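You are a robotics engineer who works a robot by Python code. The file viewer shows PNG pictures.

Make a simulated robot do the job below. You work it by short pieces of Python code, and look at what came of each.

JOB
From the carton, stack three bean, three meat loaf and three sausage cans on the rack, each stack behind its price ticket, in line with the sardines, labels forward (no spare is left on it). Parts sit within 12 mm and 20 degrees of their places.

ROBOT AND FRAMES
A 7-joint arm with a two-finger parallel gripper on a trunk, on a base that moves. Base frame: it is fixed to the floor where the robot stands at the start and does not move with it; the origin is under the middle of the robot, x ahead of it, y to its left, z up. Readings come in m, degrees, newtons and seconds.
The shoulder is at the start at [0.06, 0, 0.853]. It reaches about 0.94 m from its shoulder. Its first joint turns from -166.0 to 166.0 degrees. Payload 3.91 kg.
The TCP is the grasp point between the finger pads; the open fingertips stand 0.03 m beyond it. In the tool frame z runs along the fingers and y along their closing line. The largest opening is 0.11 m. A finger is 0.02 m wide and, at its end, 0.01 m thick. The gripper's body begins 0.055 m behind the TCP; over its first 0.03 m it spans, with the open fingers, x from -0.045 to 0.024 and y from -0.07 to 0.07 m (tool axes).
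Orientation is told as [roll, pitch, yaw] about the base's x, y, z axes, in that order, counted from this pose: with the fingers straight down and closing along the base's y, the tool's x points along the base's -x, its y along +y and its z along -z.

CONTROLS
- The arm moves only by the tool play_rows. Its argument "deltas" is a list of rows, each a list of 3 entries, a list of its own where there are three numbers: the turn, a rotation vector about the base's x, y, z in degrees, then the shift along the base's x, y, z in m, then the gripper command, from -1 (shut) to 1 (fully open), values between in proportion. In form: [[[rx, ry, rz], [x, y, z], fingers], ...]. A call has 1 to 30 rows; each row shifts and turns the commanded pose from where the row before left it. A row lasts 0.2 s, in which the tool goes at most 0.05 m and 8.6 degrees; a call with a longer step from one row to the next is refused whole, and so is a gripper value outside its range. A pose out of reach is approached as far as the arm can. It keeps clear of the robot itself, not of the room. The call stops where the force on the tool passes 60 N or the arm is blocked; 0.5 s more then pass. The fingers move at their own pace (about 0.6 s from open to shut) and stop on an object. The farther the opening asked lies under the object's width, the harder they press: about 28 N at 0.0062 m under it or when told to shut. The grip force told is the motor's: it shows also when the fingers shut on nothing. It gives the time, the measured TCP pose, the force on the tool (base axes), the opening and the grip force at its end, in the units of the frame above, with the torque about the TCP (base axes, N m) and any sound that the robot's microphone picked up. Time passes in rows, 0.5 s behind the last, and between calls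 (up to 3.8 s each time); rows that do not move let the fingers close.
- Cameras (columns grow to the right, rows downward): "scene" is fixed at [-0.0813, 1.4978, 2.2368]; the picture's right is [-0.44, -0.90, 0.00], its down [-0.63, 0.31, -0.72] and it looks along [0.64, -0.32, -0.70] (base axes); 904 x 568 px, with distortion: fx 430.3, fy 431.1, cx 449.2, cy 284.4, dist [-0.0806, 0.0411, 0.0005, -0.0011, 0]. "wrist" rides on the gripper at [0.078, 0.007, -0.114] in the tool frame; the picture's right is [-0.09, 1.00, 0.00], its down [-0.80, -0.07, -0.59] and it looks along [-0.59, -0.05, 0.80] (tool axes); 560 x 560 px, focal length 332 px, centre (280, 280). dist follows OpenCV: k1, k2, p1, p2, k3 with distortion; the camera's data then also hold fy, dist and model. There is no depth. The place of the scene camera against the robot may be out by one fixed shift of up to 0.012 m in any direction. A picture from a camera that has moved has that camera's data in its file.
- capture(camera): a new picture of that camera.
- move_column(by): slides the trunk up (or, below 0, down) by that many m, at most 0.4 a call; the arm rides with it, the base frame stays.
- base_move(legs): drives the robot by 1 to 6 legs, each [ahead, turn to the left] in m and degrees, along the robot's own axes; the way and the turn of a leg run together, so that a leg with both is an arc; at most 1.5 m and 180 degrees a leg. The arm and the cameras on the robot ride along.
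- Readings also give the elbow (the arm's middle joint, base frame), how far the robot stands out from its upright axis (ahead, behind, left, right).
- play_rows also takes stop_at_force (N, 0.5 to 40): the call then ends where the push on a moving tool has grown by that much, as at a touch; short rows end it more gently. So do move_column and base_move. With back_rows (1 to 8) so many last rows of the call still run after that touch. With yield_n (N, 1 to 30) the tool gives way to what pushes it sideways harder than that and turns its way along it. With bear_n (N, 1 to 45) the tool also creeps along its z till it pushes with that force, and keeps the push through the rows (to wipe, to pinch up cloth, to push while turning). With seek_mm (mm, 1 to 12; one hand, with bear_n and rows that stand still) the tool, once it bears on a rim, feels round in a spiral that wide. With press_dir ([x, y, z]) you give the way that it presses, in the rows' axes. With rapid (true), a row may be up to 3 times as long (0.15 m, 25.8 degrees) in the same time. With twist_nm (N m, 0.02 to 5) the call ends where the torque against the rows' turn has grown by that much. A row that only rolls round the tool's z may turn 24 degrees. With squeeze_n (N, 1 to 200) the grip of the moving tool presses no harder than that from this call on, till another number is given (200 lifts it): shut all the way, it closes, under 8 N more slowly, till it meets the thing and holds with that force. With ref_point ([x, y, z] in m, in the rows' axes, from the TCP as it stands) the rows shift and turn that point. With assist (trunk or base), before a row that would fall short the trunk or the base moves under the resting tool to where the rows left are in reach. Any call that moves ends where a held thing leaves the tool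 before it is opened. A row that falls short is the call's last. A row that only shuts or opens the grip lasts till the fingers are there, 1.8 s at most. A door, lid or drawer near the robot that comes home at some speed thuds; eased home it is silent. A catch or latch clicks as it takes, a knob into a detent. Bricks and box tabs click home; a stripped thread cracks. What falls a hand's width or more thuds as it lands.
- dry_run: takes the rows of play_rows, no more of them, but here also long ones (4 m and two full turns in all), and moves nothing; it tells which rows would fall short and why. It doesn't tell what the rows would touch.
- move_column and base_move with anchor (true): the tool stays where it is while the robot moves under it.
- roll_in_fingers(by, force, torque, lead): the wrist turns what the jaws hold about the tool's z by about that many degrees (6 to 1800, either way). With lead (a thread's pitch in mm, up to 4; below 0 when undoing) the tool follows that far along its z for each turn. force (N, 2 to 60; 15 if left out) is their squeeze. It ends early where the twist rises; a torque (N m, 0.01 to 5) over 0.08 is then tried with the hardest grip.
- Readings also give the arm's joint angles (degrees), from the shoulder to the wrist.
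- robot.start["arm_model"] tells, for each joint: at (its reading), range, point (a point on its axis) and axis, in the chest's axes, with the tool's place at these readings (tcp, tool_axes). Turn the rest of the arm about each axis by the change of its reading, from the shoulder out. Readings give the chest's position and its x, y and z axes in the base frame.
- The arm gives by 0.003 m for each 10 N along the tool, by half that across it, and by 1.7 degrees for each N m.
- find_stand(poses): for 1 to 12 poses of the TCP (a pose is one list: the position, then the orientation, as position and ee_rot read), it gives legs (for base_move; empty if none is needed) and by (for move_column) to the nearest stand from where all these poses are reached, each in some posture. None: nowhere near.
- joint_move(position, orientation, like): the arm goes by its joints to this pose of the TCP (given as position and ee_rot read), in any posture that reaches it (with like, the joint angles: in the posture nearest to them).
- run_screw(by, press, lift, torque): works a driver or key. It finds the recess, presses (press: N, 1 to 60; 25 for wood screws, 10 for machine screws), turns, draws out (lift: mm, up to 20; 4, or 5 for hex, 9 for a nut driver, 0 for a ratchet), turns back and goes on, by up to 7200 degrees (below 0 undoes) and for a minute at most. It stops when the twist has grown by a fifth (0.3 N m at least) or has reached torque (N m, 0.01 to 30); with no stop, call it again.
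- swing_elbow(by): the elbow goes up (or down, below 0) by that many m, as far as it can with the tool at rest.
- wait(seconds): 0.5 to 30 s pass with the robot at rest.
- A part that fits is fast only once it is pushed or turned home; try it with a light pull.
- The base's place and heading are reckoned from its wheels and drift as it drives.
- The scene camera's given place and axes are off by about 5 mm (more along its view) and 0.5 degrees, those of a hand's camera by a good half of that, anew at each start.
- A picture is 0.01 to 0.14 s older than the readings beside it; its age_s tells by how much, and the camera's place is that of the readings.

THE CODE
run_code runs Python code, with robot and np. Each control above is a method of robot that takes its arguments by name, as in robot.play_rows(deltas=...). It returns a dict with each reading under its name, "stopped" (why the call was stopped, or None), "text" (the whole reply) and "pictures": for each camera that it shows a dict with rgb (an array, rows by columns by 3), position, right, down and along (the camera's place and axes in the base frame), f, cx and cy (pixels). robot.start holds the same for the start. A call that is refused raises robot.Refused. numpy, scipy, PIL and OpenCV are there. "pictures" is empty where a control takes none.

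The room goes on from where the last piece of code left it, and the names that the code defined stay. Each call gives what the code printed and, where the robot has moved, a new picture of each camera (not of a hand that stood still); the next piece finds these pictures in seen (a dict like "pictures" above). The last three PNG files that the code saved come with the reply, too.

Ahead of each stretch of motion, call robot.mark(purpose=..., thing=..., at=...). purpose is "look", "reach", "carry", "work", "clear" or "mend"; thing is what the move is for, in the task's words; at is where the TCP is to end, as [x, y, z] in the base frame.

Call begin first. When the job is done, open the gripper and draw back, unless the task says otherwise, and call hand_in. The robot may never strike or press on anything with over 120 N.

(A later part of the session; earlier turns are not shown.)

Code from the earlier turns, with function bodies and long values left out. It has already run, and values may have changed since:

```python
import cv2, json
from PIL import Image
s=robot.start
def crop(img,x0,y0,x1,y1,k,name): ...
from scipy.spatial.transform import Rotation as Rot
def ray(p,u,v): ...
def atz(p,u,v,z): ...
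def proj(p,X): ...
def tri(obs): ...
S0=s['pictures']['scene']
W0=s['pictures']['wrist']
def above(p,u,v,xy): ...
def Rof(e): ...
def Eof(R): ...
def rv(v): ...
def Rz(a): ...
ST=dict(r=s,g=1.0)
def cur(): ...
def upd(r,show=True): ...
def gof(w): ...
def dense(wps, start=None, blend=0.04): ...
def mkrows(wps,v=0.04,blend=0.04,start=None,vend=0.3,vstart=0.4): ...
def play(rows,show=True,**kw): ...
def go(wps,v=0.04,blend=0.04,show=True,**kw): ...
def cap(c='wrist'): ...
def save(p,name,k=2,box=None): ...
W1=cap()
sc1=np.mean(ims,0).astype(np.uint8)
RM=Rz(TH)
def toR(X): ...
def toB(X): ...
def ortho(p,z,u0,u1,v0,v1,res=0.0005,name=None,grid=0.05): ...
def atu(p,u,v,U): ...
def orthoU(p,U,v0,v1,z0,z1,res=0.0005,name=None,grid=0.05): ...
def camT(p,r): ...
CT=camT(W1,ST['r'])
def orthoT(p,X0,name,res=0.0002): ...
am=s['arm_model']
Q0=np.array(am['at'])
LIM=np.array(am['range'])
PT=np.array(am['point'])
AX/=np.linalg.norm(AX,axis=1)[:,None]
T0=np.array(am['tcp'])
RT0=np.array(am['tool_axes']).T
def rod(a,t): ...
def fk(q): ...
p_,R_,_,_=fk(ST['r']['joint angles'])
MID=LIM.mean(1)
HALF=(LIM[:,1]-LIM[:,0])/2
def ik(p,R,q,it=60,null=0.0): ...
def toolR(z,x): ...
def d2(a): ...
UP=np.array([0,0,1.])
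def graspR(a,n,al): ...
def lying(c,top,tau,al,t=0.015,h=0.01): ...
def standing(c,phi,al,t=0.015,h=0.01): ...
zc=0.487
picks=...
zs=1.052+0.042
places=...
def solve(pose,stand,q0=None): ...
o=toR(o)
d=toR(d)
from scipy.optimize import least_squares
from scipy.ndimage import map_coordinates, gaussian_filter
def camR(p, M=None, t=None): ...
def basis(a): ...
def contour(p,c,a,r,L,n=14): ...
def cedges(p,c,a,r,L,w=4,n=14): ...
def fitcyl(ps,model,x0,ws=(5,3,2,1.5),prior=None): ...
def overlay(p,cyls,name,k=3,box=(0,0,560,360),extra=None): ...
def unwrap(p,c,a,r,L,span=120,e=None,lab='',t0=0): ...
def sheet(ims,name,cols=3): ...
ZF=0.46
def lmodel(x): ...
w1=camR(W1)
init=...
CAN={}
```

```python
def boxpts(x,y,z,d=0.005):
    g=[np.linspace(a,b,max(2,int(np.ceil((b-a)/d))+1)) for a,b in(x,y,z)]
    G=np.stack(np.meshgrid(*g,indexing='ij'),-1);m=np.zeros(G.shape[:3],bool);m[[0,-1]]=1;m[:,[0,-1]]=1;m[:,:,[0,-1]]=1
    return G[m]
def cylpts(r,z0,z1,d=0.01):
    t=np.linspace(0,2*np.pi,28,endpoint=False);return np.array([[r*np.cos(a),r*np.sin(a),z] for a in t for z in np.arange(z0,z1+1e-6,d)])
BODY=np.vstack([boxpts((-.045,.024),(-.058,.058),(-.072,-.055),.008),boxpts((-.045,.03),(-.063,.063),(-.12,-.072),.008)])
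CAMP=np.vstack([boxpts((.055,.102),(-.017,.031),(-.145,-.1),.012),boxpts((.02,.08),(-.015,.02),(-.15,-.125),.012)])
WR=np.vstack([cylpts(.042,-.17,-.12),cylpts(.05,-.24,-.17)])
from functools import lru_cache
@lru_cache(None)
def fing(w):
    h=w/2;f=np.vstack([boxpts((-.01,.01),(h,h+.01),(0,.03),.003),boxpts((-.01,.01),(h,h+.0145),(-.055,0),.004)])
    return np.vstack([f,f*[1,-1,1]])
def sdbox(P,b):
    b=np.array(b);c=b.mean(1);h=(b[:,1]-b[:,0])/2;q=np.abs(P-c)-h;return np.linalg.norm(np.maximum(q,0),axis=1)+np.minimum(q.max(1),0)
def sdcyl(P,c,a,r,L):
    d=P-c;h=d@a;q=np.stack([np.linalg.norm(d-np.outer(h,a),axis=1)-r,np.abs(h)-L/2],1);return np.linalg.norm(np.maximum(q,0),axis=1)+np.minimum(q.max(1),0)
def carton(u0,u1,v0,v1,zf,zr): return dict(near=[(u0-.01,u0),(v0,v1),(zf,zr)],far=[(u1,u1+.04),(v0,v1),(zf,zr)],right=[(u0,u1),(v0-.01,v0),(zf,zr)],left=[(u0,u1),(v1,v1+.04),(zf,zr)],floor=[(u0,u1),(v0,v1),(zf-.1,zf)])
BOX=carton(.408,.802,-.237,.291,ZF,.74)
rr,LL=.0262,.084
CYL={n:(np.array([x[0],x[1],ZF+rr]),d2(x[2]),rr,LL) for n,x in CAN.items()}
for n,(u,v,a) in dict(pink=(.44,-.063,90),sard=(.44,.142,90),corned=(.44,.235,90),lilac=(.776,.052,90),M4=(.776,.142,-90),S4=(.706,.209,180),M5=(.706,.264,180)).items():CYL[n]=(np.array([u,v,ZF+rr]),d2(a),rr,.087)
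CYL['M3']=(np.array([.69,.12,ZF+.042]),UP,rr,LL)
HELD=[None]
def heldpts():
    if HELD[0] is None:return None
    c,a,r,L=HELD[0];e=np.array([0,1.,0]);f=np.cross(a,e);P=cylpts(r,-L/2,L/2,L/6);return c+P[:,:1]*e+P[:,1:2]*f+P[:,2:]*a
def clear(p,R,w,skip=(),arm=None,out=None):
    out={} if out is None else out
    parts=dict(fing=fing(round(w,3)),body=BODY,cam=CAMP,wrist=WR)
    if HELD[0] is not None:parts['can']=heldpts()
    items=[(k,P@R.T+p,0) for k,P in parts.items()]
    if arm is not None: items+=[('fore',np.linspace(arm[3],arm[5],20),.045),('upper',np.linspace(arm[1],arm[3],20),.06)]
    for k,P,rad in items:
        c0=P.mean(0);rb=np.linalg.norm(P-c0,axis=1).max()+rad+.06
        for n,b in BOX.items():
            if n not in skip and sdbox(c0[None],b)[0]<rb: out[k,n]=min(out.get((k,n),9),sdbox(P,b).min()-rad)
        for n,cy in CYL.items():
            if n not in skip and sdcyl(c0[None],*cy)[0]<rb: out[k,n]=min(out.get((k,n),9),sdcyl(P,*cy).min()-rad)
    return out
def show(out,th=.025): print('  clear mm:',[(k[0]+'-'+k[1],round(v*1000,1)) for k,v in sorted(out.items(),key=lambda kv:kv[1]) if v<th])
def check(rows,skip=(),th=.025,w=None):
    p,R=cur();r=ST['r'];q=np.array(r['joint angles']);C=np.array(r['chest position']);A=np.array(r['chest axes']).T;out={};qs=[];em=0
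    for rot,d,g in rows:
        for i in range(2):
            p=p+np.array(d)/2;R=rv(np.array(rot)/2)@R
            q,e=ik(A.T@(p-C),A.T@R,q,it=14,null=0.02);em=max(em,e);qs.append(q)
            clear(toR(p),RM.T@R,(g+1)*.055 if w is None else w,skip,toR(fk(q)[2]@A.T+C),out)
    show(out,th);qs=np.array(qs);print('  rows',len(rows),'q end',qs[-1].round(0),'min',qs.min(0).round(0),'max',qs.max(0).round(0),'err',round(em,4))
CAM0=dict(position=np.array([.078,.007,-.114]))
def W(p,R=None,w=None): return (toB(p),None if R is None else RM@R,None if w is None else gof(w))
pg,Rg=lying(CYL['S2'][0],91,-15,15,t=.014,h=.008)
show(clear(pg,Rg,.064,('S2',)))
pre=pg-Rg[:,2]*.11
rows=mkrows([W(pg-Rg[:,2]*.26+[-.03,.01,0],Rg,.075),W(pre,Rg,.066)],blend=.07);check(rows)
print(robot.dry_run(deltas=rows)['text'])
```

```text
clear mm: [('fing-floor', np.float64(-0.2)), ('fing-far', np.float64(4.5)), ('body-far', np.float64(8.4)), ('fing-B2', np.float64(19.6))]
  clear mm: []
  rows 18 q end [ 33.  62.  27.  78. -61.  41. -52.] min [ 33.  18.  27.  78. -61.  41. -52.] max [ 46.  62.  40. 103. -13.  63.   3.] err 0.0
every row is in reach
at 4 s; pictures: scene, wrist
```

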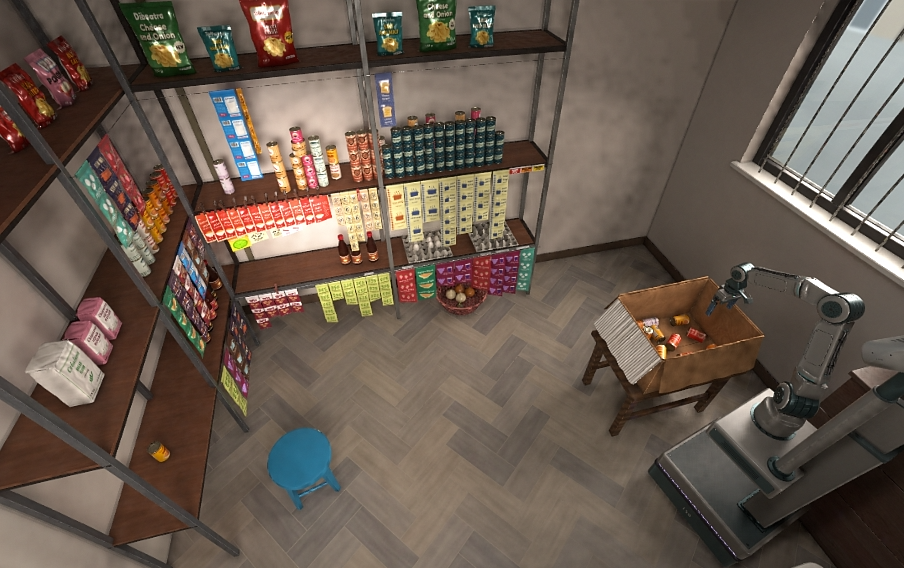

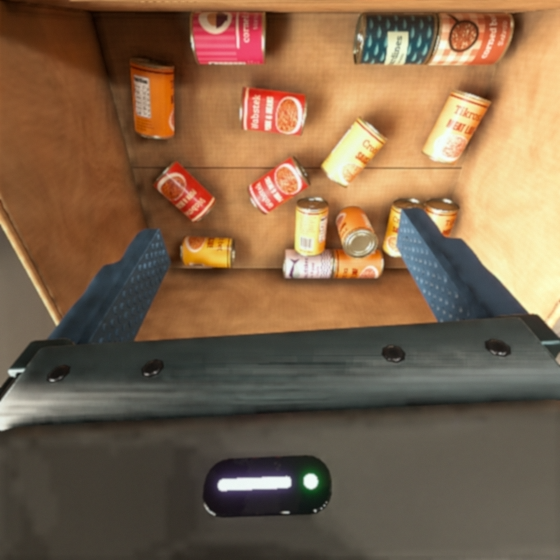

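```python
PAIRS=[camT(W0,s),CT];VIEWS=[W0,W1]
def mount():
    t=np.mean([c['position'] for c in PAIRS],0);M=np.mean([np.stack([c['right'],c['down'],c['along']],1) for c in PAIRS],0)
    U_,_,V_=np.linalg.svd(M);return t,U_@V_
def toolof(p):
    t,M=mount();C=np.stack([p['right'],p['down'],p['along']],1);U_,_,V_=np.linalg.svd(C@M.T);R=U_@V_
    return p['position']-R@t,R
def look():
    r=robot.capture(camera='wrist');p=r['pictures']['wrist']
    if 'position' in r: ST['r']=r
    PAIRS.append({k:v for k,v in camT(p,ST['r']).items() if k!='rgb'});VIEWS.append(p);ST['cam']=p;ST['camt']=ST['r']['time'];return p
def cur():
    if ST.get('camt')==ST['r']['time']: return toolof(ST['cam'])
    return np.array(ST['r']['position']),Rof(ST['r']['ee_rot'])
look()
pg,Rg=lying(CYL['S2'][0],91,-15,10,t=.012,h=.008)
pre=pg-Rg[:,2]*.11
rows=mkrows([W(pg-Rg[:,2]*.26+[-.03,.01,0],Rg,.075),W(pre,Rg,.066)],blend=.07);check(rows)
robot.mark(purpose="reach",thing="sausage can",at=toB(pg).tolist())
play(rows);W2=look();print(toR(cur()[0])-pre,mount()[0]);save(W2,'a.png',3,(0,0,560,360))
```

```text
clear mm: []
  rows 18 q end [ 37.  62.  30.  78. -57.  40. -60.] min [ 37.  18.  30.  78. -57.  40. -60.] max [ 47.  62.  40. 104. -13.  63.   3.] err 0.0
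{'stopped': None, 'time': 7.8, 'position': [0.6827, -0.2499, 0.6095], 'ee_rot': [-15.0, 9.8, 76.6], 'ft_force': [-0.1, 1.0, -0.5], 'moment': [-0.03, 0.02, 0.01], 'opening': 0.0661, 'gripper_force': 0.0, 'joint angles': [39.7, 62.9, 34.7, 77.7, -60.8, 42.3, -58.3], 'elbow': [0.342, -0.2095, 0.999]}
[0.0003 0.001  0.0009] [ 0.078   0.0069 -0.1141]
at 8 s; pictures: scene, wrist, a.png
```

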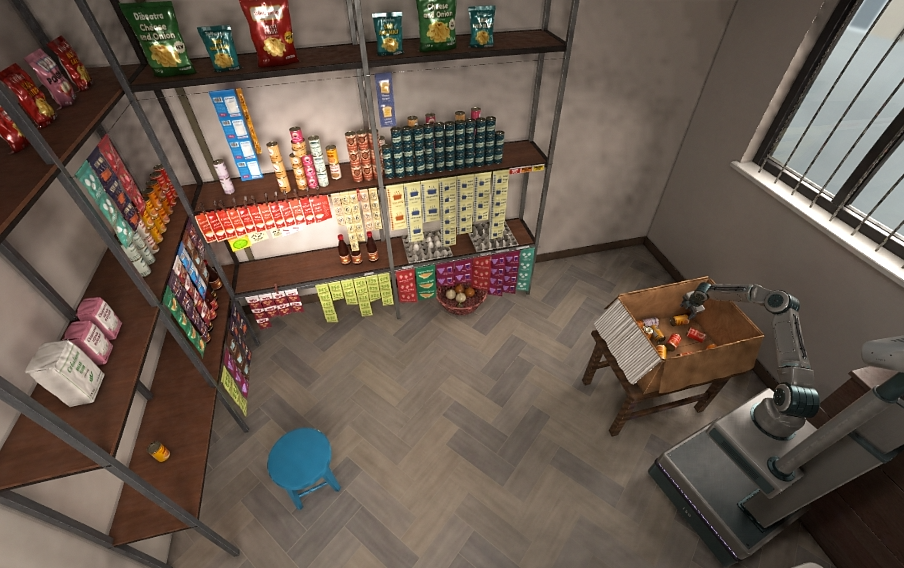

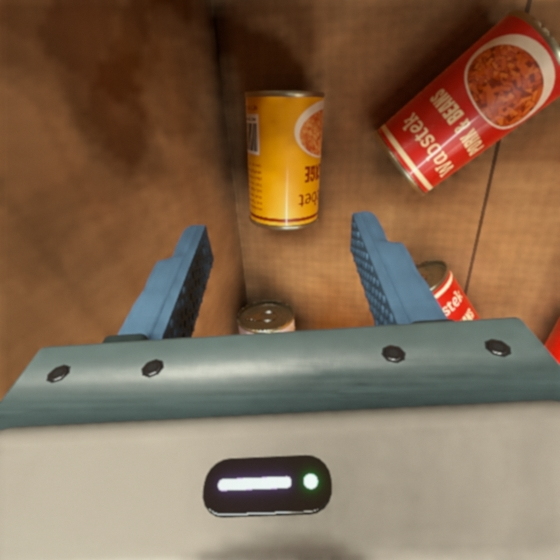

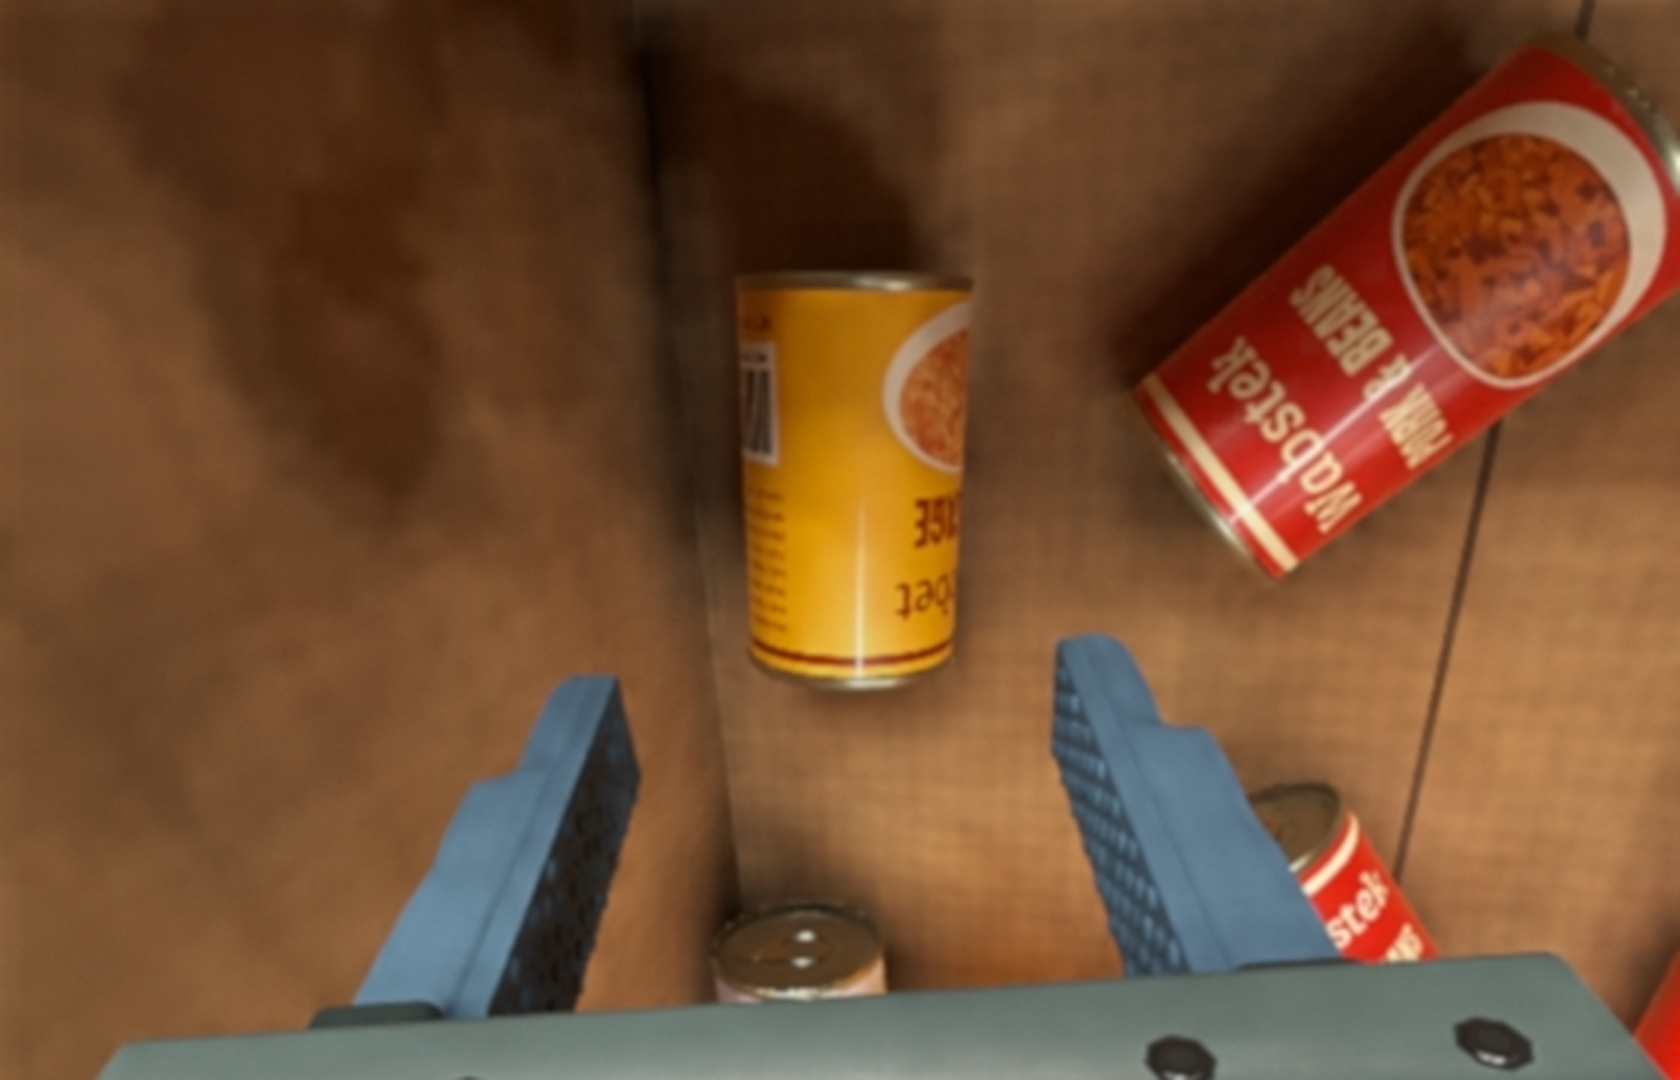

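```python
w2=camR(W2)
def lm2(x): return np.array([x[0],x[1],x[5]]),d2(x[2]),x[3],x[4]
for n in('S2','B2'):
    x0=list(CAN[n][:3])+[.026,.085,.486]
    x,e=fitcyl([w2],lmodel,x0[:5],ws=(8,5,3,2));print(n,'w2 only',x,e)
    x,e=fitcyl([w1,w2],lm2,list(x)+[.486],ws=(3,2,1.5));print(n,'both',x,e);CAN[n+'b']=x
overlay(w2,[lm2(CAN['S2b']),lm2(CAN['B2b'])],'a.png',4,(200,0,560,260))
overlay(w1,[lm2(CAN['S2b']),lm2(CAN['B2b'])],'b.png',8,(140,150,260,280))
t,M=mount();C2=dict(W2);C2.update(position=t,right=M[:,0],down=M[:,1],along=M[:,2])
orthoT(C2,0.01,'c.png')
print(tri([(w1,395/3,503/3),(w2,1585/3,10/3)]))
for z in(.45,.46,.47):print(z,'seam',atz(w1,500/3,503/3,z)[0],atz(w2,1460/3,600/3,z)[0],atz(w2,1585/3,10/3,z)[0],'wall',atz(w1,760/3,805/3,z)[0],atz(w2,735/3,850/3,z)[0])
```

```text
S2 w2 only [ 0.75   -0.1283 86.3265  0.0254  0.0809] 0.3032127318766313
S2 both [ 0.7487 -0.1288 85.9548  0.0253  0.0795  0.4892] 0.2518294826350631
B2 w2 only [ 0.6384 -0.1502 40.3321  0.0251  0.0779] 0.18242113883696054
B2 both [ 0.6391 -0.15   40.2548  0.025   0.0763  0.4889] 0.1535056477323783
(array([ 0.6066, -0.2134,  0.4792]), [array([10.3,  2.9]), array([ 23.1, -36.3])])
0.45 seam 0.6117045388594985 0.6048839988069189 0.6053310693061595 wall 0.8113125606823381 0.8078071658323235
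0.46 seam 0.6084393560843039 0.6076792516379603 0.608110303846293 wall 0.8043713554058022 0.8033317928294199
0.47 seam 0.6051741733091094 0.6104745044690019 0.6108895383864266 wall 0.7974301501292662 0.7988564198265165
at 8 s; pictures: a.png, b.png, c.png
```

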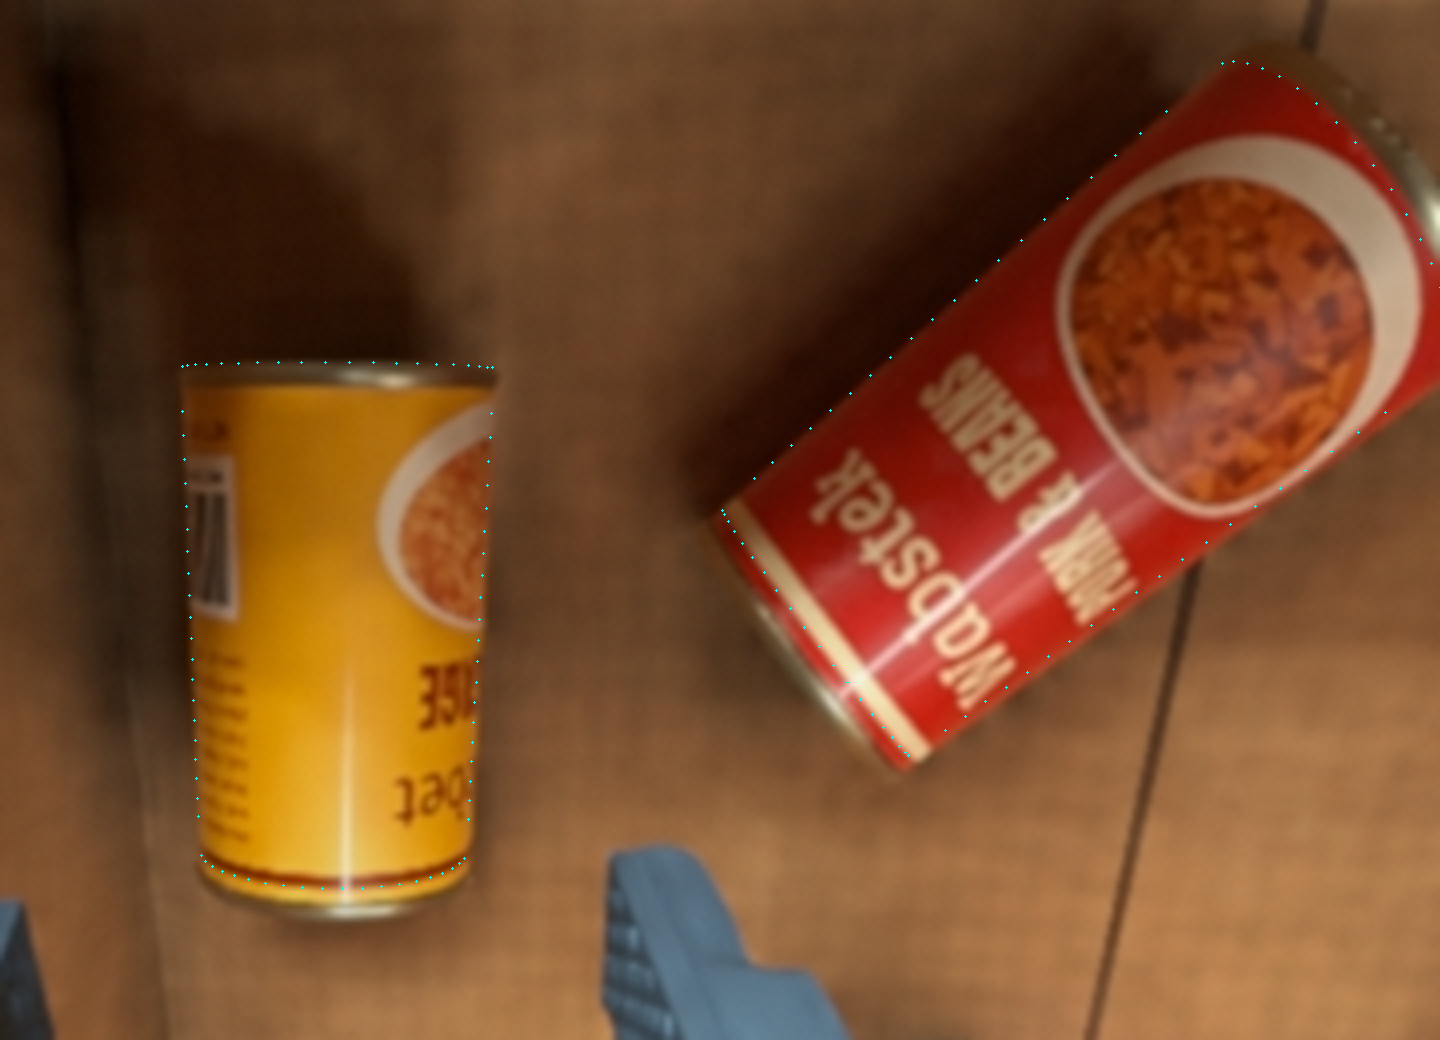

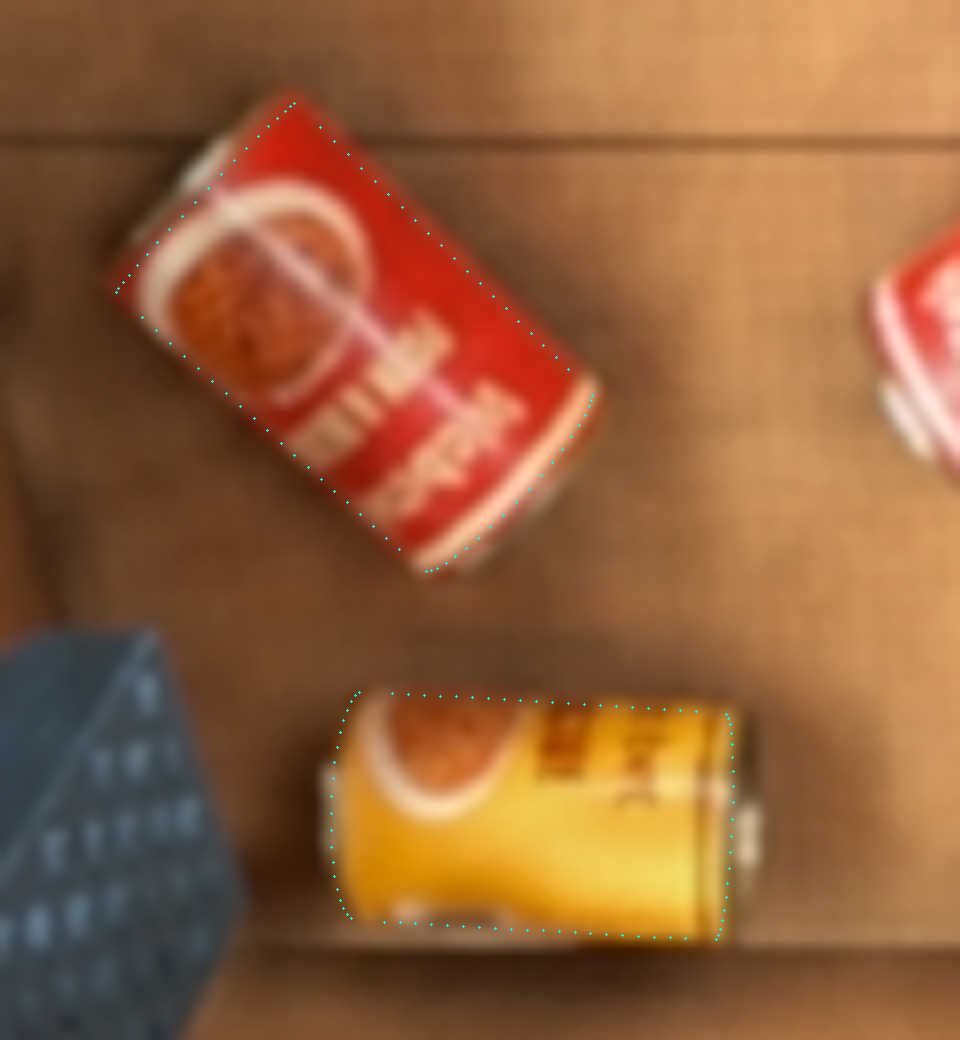

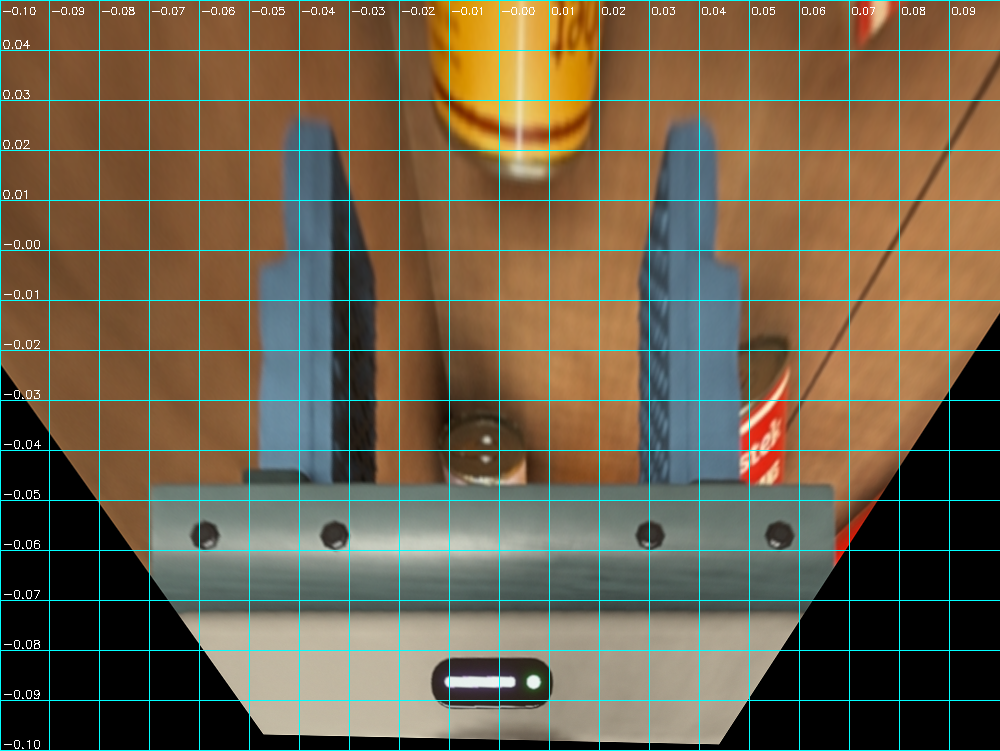

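```python
rr,LL=.026,.0845;ZF=.4605;ZC=ZF+rr
BOX=carton(.410,.803,-.237,.291,ZF,.74)
CYL['S2']=(np.array([.7495,-.1265,ZC]),d2(86.2),rr,LL);CYL['B2']=(np.array([.639,-.150,ZC]),d2(40.3),rr,LL)
sheet([unwrap(w2,np.array([.7487,-.1265,.4892]),d2(86),.0253,LL,lab='S2'),unwrap(w2,np.array([.6391,-.15,.4889]),d2(40.3),.025,LL,lab='B2')],'a.png',2)
pg,Rg=lying(CYL['S2'][0],86.2,-13,10,t=.0125,h=.008)
show(clear(pg,Rg,.065))
rows=mkrows([W(pg-Rg[:,2]*.06,Rg),W(pg-Rg[:,2]*.012,Rg)],v=.025,blend=.02);check(rows)
play(rows,False);look();print(toR(cur()[0])-(pg-Rg[:,2]*.012))
go([W(pg,Rg)],v=.008,stop_at_force=4)
W3=look();print(toR(cur()[0])-pg)
```

```text
clear mm: [('fing-floor', np.float64(2.8)), ('body-far', np.float64(5.8)), ('fing-S2', np.float64(6.5)), ('fing-far', np.float64(8.0)), ('fing-B2', np.float64(21.5))]
  clear mm: [('fing-S2', np.float64(7.0)), ('body-far', np.float64(8.3)), ('fing-far', np.float64(10.0)), ('fing-floor', np.float64(14.2)), ('fing-B2', np.float64(21.1))]
  rows 6 q end [ 34.  76.  30.  63. -58.  42. -59.] min [ 34.  64.  30.  63. -61.  42. -59.] max [ 39.  76.  34.  77. -58.  44. -57.] err 0.0
[-0.001  -0.0008 -0.0003]
{'stopped': None, 'time': 10.6, 'position': [0.7058, -0.2708, 0.5021], 'ee_rot': [-13.4, 9.6, 71.6], 'ft_force': [0.5, 0.3, -0.6], 'moment': [-0.03, -0.03, -0.02], 'opening': 0.0661, 'gripper_force': 0.1, 'joint angles': [34.8, 78.1, 30.5, 60.7, -59.7, 42.4, -58.9], 'elbow': [0.3855, -0.1989, 0.9009]}
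[ 0.0005 -0.0004 -0.0007]
at 11 s; pictures: scene, wrist, a.png
```

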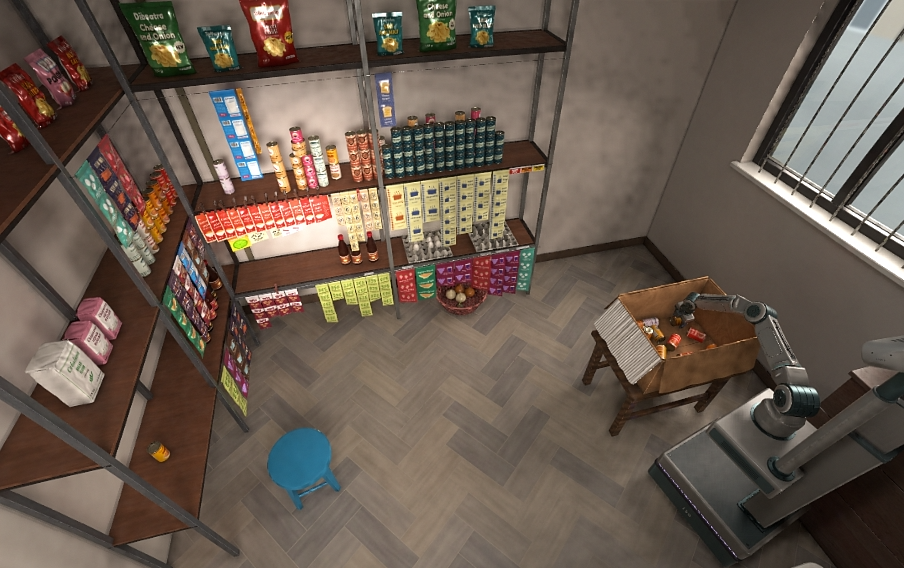

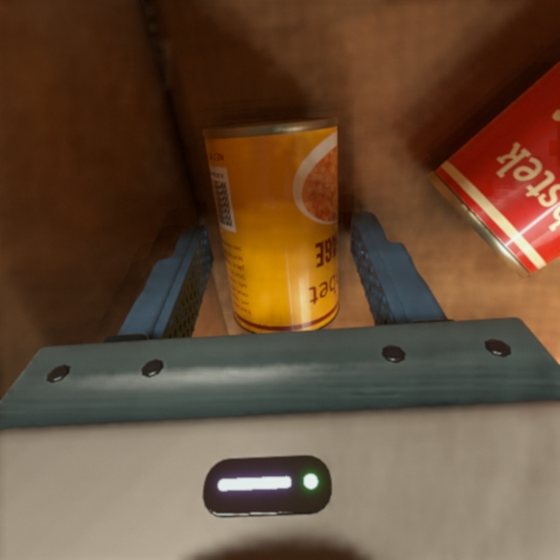

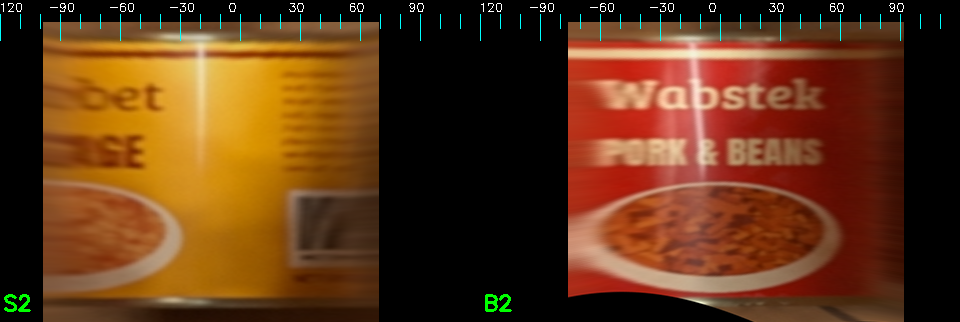

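```python
W3=look();w3=camR(W3)
def fitfix(ps,c,top,ws=(6,4,2,1.5),r=.0254,L=.0845):
    m=lambda x:(np.array([x[0],x[1],x[3]]),d2(x[2]),r,L)
    x,e=fitcyl(ps,m,np.array([c[0],c[1],top,c[2]]),ws=ws);return m(x),x,e
cy,x,e=fitfix([w3],CYL['S2'][0],86.2);print(x,e)
p,R=cur();print('in tool',R.T@(toB(cy[0])-p),R.T@toB(cy[1]))
cy2,x,e=fitfix([w2],CYL['S2'][0],86.2);print(x,e)
overlay(w3,[cy],'a.png',4,(140,90,420,350))
```

```text
[ 0.75   -0.127  85.5616  0.4857] 0.41208650552496684
in tool [0.008  0.0001 0.019 ] [-0.9855 -0.0086 -0.1694]
[ 0.7526 -0.1271 87.4047  0.4769] 0.3159523162391412
at 11 s; pictures: a.png
```

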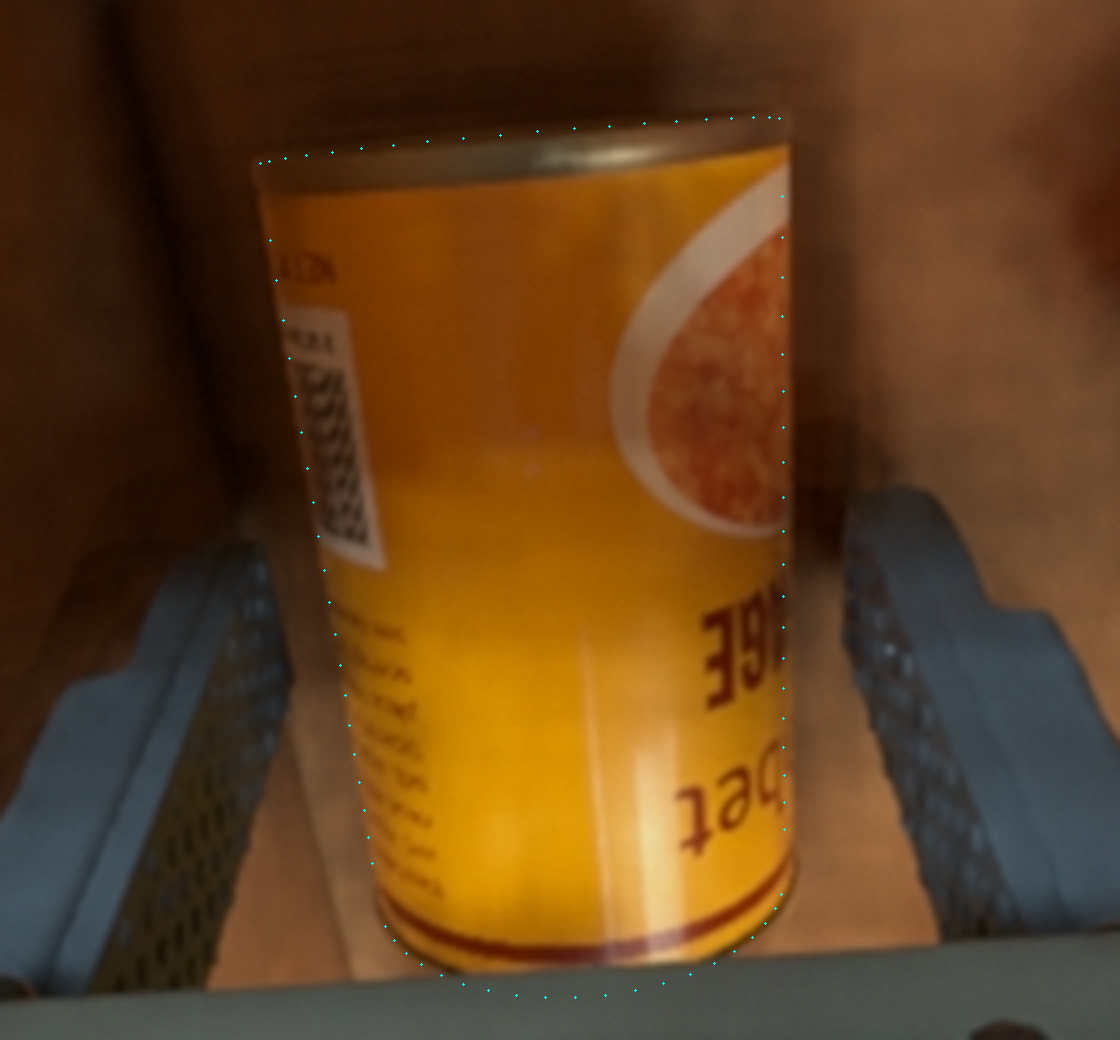

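```python
p,R=cur();z=R[:,2];g=ST['g']
r=play([[[0,0,0],(z*.0015).tolist(),g]]*6,stop_at_force=3)
look();p2,R2=cur();print('went',(p2-p)@z,'lowest finger pt z',(fing(.066)@R2.T+p2)[:,2].min())
```

```text
{'stopped': None, 'time': 12.1, 'position': [0.7058, -0.2724, 0.4954], 'ee_rot': [-13.4, 9.6, 71.7], 'ft_force': [0.1, 0.7, 2.5], 'moment': [0.05, 0.14, -0.03], 'opening': 0.0661, 'gripper_force': 0.0, 'joint angles': [34.6, 79.4, 30.4, 59.2, -59.6, 42.3, -59.6], 'elbow': [0.3822, -0.2019, 0.891]}
went 0.007288330331852175 lowest finger pt z 0.45519589343031197
at 12 s; pictures: scene, wrist
```

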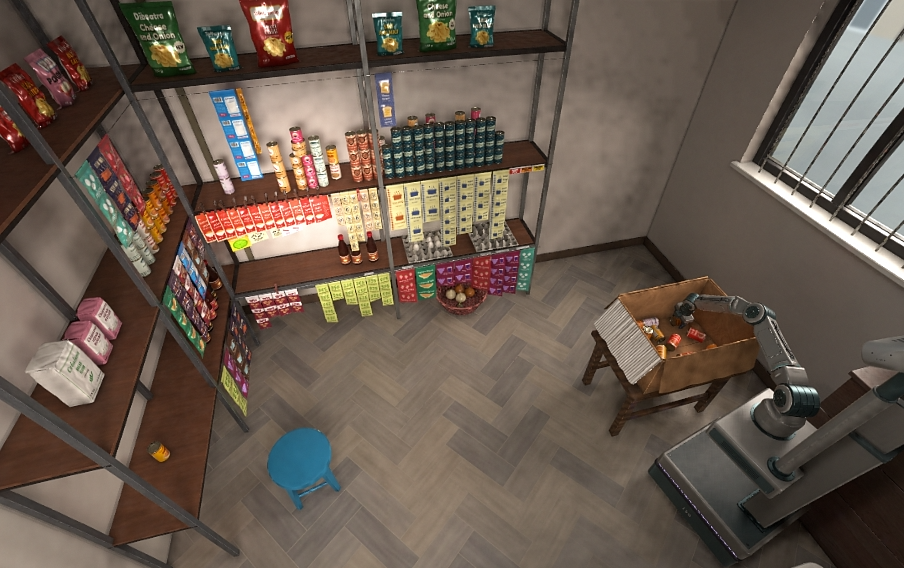

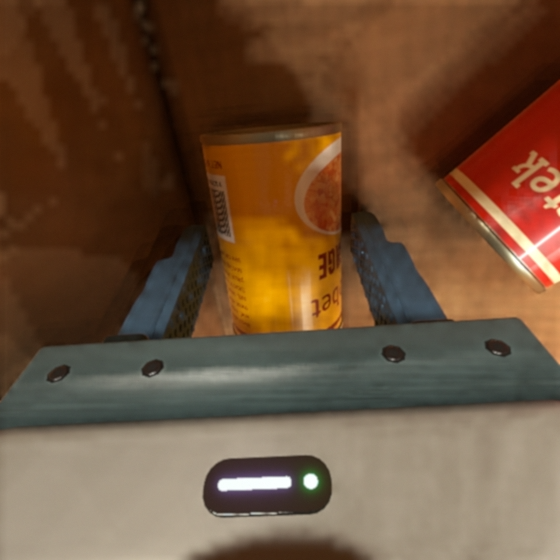

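```python
pA,_=cur()
r=play([[[0,0,0],(-z*.003).tolist(),g],[[0,0,0],[0,0,0],-1]])
W4=look();p2,R2=cur();print('back',(p2-pA)@z);RGRASP=R2
DC=np.array([-.0012,0,.0045])
def camR(p):
    q={k:v for k,v in p.items()}
    _,R=toolof(p)
    q['position']=p['position']+R@DC
    for k in('position','right','down','along'):q[k]=toR(q[k])
    return q
def camTool(p):
    t,M=mount();q=dict(p);q.update(position=t+DC,right=M[:,0],down=M[:,1],along=M[:,2]);return q
ZF=.456;ZC=ZF+rr;BOX=carton(.410,.803,-.237,.291,ZF,.735)
save(W4,'a.png',4,(140,90,420,350))
```

```text
{'stopped': None, 'time': 13.9, 'position': [0.7073, -0.2719, 0.4977], 'ee_rot': [-13.2, 9.6, 71.8], 'ft_force': [-0.1, 0.1, -0.2], 'moment': [0.05, 0.02, 0.02], 'opening': 0.052, 'gripper_force': 28.4, 'joint angles': [35.2, 79.2, 31.8, 59.4, -60.7, 43.4, -59.5], 'elbow': [0.3802, -0.2053, 0.8912]}
back -0.002447706395226214
at 14 s; pictures: scene, wrist, a.png
```

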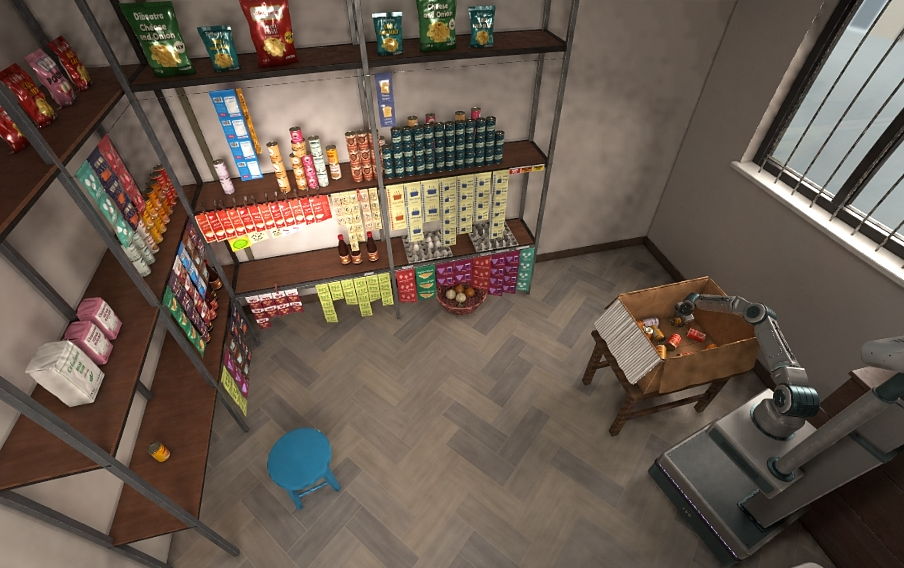

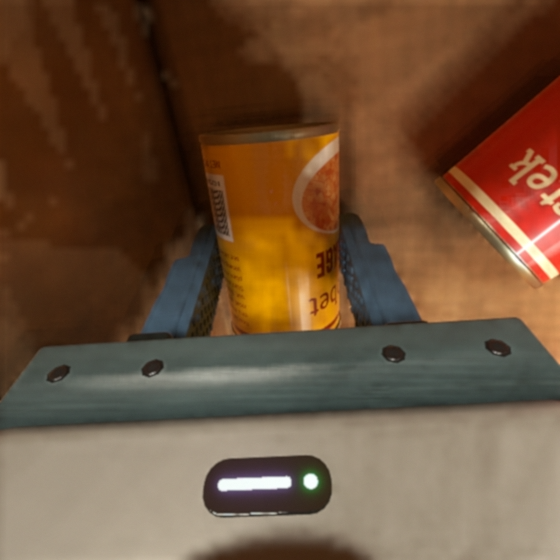

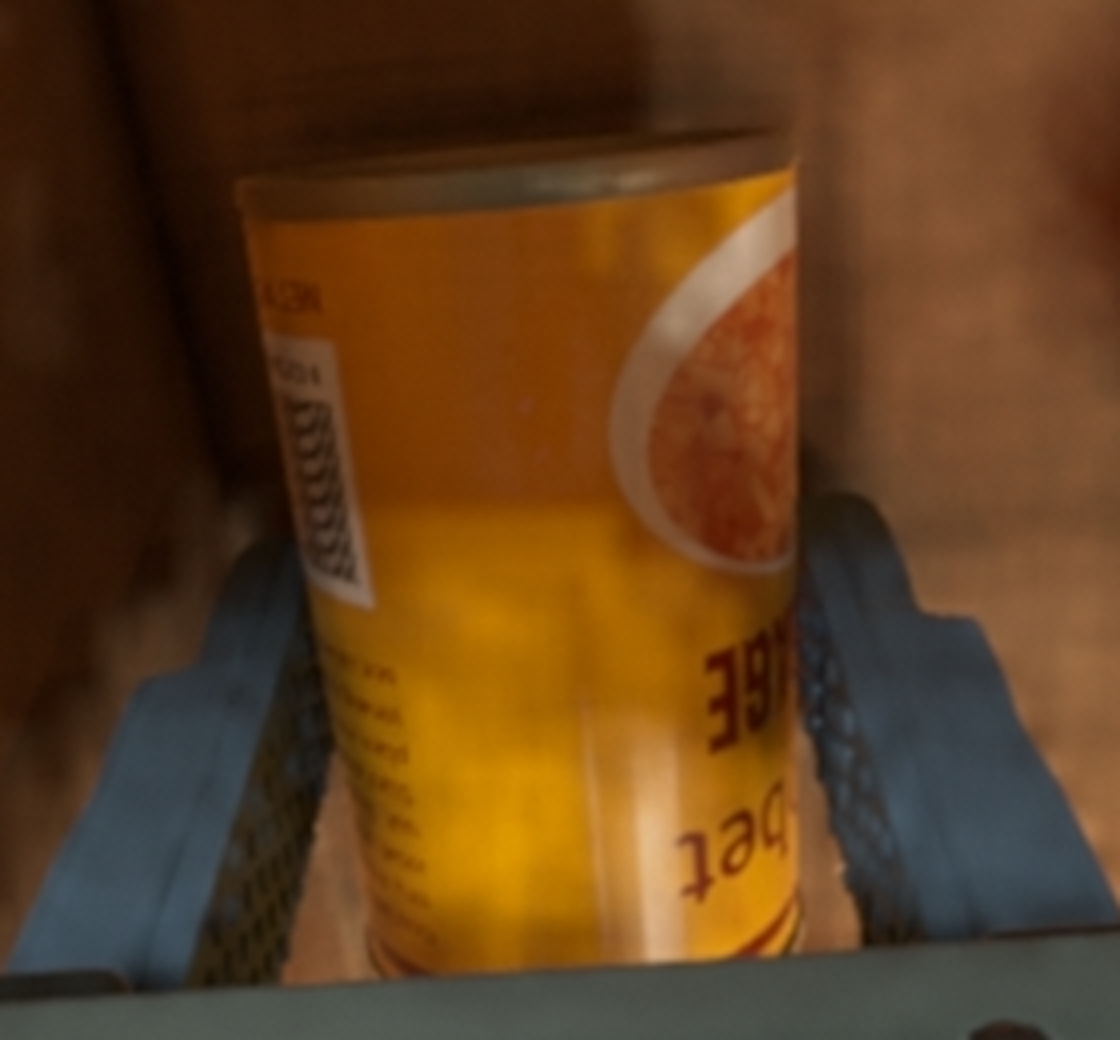

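```python
p,R=cur()
aT=R.T@toB(d2(86.2));aT[1]=0;aT/=np.linalg.norm(aT);print(aT,np.degrees(np.arcsin(-aT[2])))
def fithand(p,aT,c0=(.008,.018),L=LL,r=.0258,ws=(6,4,2,1.5)):
    q=camTool(p);m=np.ones((560,560),bool);yy,xx=np.mgrid[:560,:560];m[yy>347-xx*29/515-4]=False;q['mask']=m
    mod=lambda x:(np.array([x[0],x[2],x[1]]),aT,r,L)
    x,e=fitcyl([q],mod,np.array([c0[0],c0[1],0]),ws=ws);return mod(x),e,q
cy,e,q=fithand(W4,aT);print(cy,e);overlay(q,[cy],'a.png',4,(140,90,420,350))
HELD[0]=(cy[0]*[1,0,1],aT,rr,LL);del CYL['S2']
al=np.degrees(np.arcsin(-aT[2]))
Rc=graspR(UP,-d2(-45),al)
pc=np.array([.38,-.15,1.12])
pl=p-R[:,2]*.12+toB([-.01,0,0])
rows=mkrows([(pl,None,None),(np.array([.56,-.19,.82]),None,None),(pc,Rc,None)],blend=.08);check(rows)
print(robot.dry_run(deltas=rows[:30])['text'])
```

```text
[-0.9853  0.     -0.1709] 9.84102988336463
(array([ 0.0074, -0.0001,  0.0163]), array([-0.9853,  0.    , -0.1709]), 0.0258, 0.0845) 0.16743021624273768
  clear mm: [('body-far', np.float64(5.3)), ('can-floor', np.float64(11.4)), ('fing-floor', np.float64(19.1)), ('can-far', np.float64(24.8))]
  rows 30 q end [ 76. -49.  33. 134.  65.  13. -42.] min [ 35. -49.  25.  61. -60.   6. -84.] max [ 76.  78.  54. 136.  66.  48. -42.] err 0.0
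every row is in reach
at 14 s; pictures: scene, wrist, a.png
```

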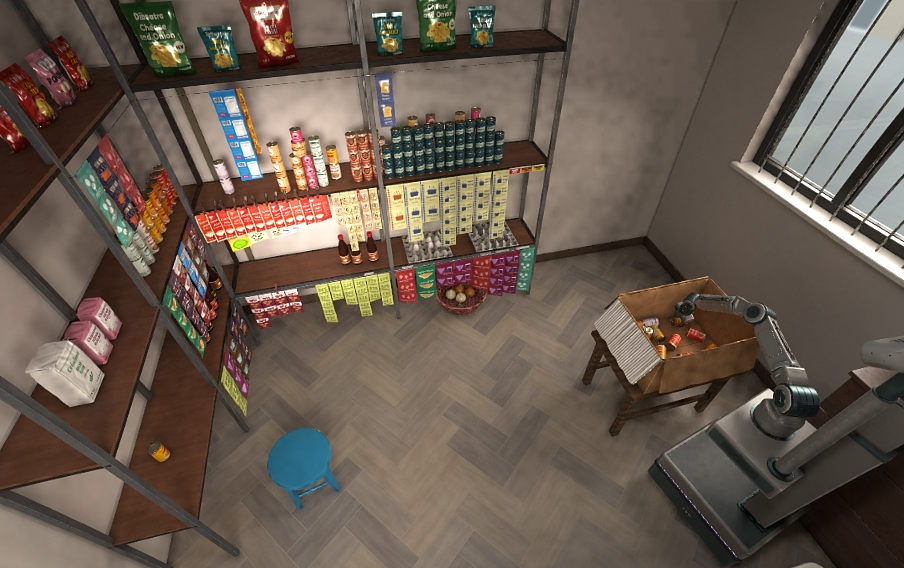

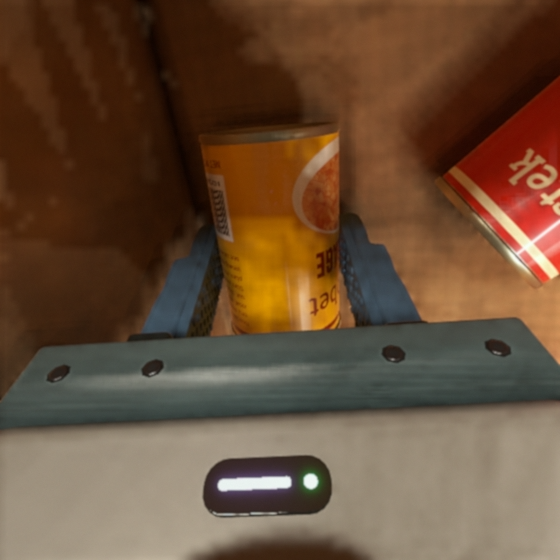

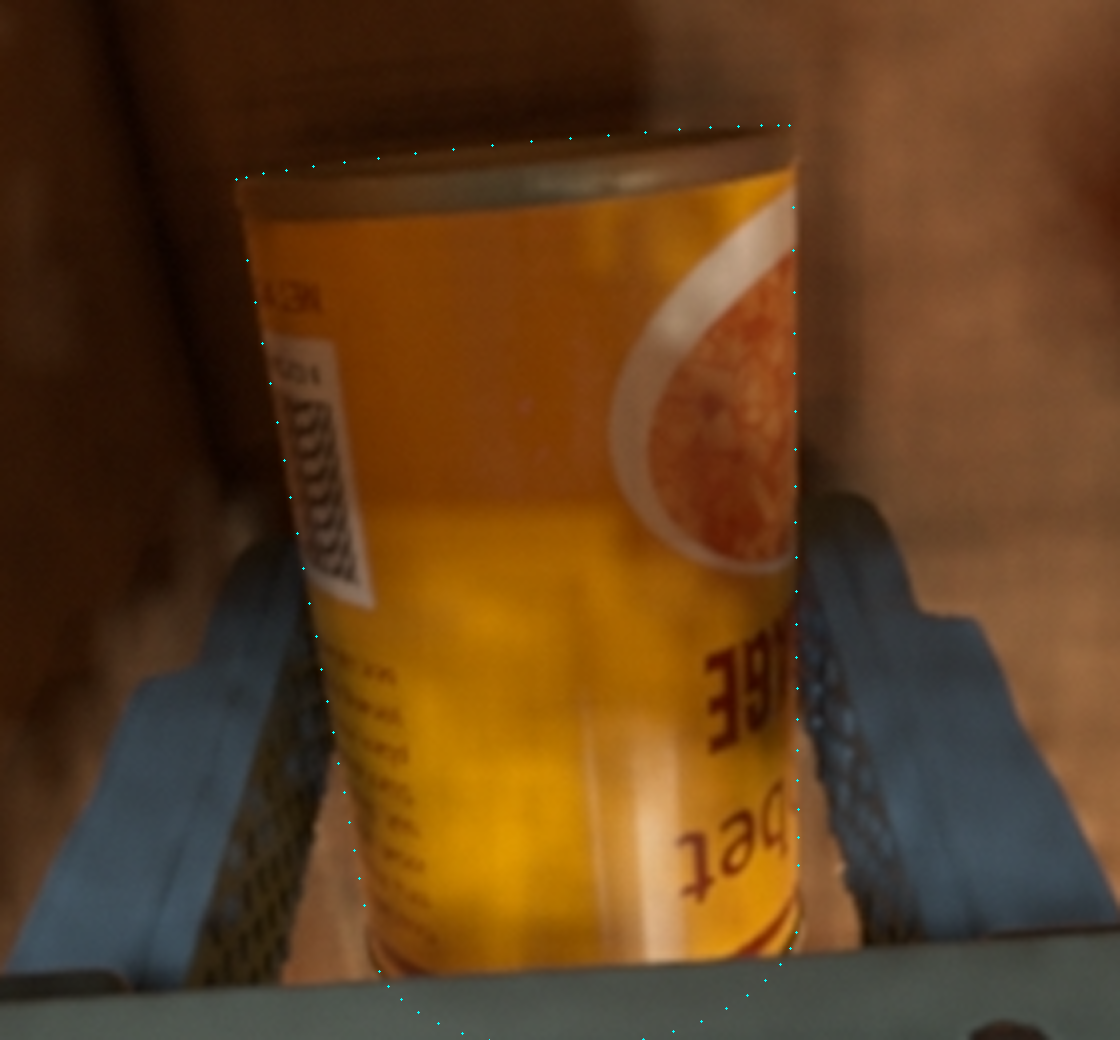

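```python
Rc=graspR(UP,-d2(-30),28);pc=np.array([.43,-.15,.96])
rows=mkrows([(pl,None,None),(np.array([.57,-.2,.80]),None,None),(pc,Rc,None)],blend=.08,v=.045);check(rows)
print(robot.dry_run(deltas=rows[:30])['text'])
robot.mark(purpose="carry",thing="sausage can",at=toB([1.66,.438,1.10]).tolist())
r=play(rows)
r=upd(robot.move_column(by=.2));print(r['stands out'],r['chest position'],r['robot x, y, heading'])
```

```text
clear mm: [('body-far', np.float64(5.7)), ('can-floor', np.float64(12.7)), ('fing-floor', np.float64(20.4))]
  rows 24 q end [  71.  -28.   41.  143.  116.   12. -101.] min [  35.  -28.   32.   61.  -60.    9. -109.] max [ 87.  78.  63. 143. 116.  47. -44.] err 0.0
every row is in reach
{'stopped': None, 'time': 19.4, 'position': [0.429, -0.1502, 0.9586], 'ee_rot': [0.0, -61.4, -29.6], 'ft_force': [0.2, -0.7, -3.0], 'moment': [-0.01, 0.0, -0.04], 'opening': 0.052, 'gripper_force': 28.4, 'joint angles': [72.5, -28.8, 41.8, 143.5, 111.6, 13.9, -97.7], 'elbow': [0.0361, 0.1588, 1.2016]}
{'stopped': None, 'time': 22.4, 'position': [0.429, -0.1502, 1.1592], 'ee_rot': [-0.1, -61.8, -29.8], 'ft_force': [1.1, 0.1, -2.4], 'moment': [0.01, 0.01, -0.03], 'opening': 0.052, 'gripper_force': 28.3, 'joint angles': [73.3, -29.3, 42.4, 143.7, 112.5, 14.2, -98.2], 'elbow': [0.0397, 0.1615, 1.3956]}
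[0.474, 0.25, 0.258, 0.258] [-0.0003, 0.0007, 1.0527] [0.0002, 0.0015, 0.1]
at 22 s; pictures: scene, wrist
```

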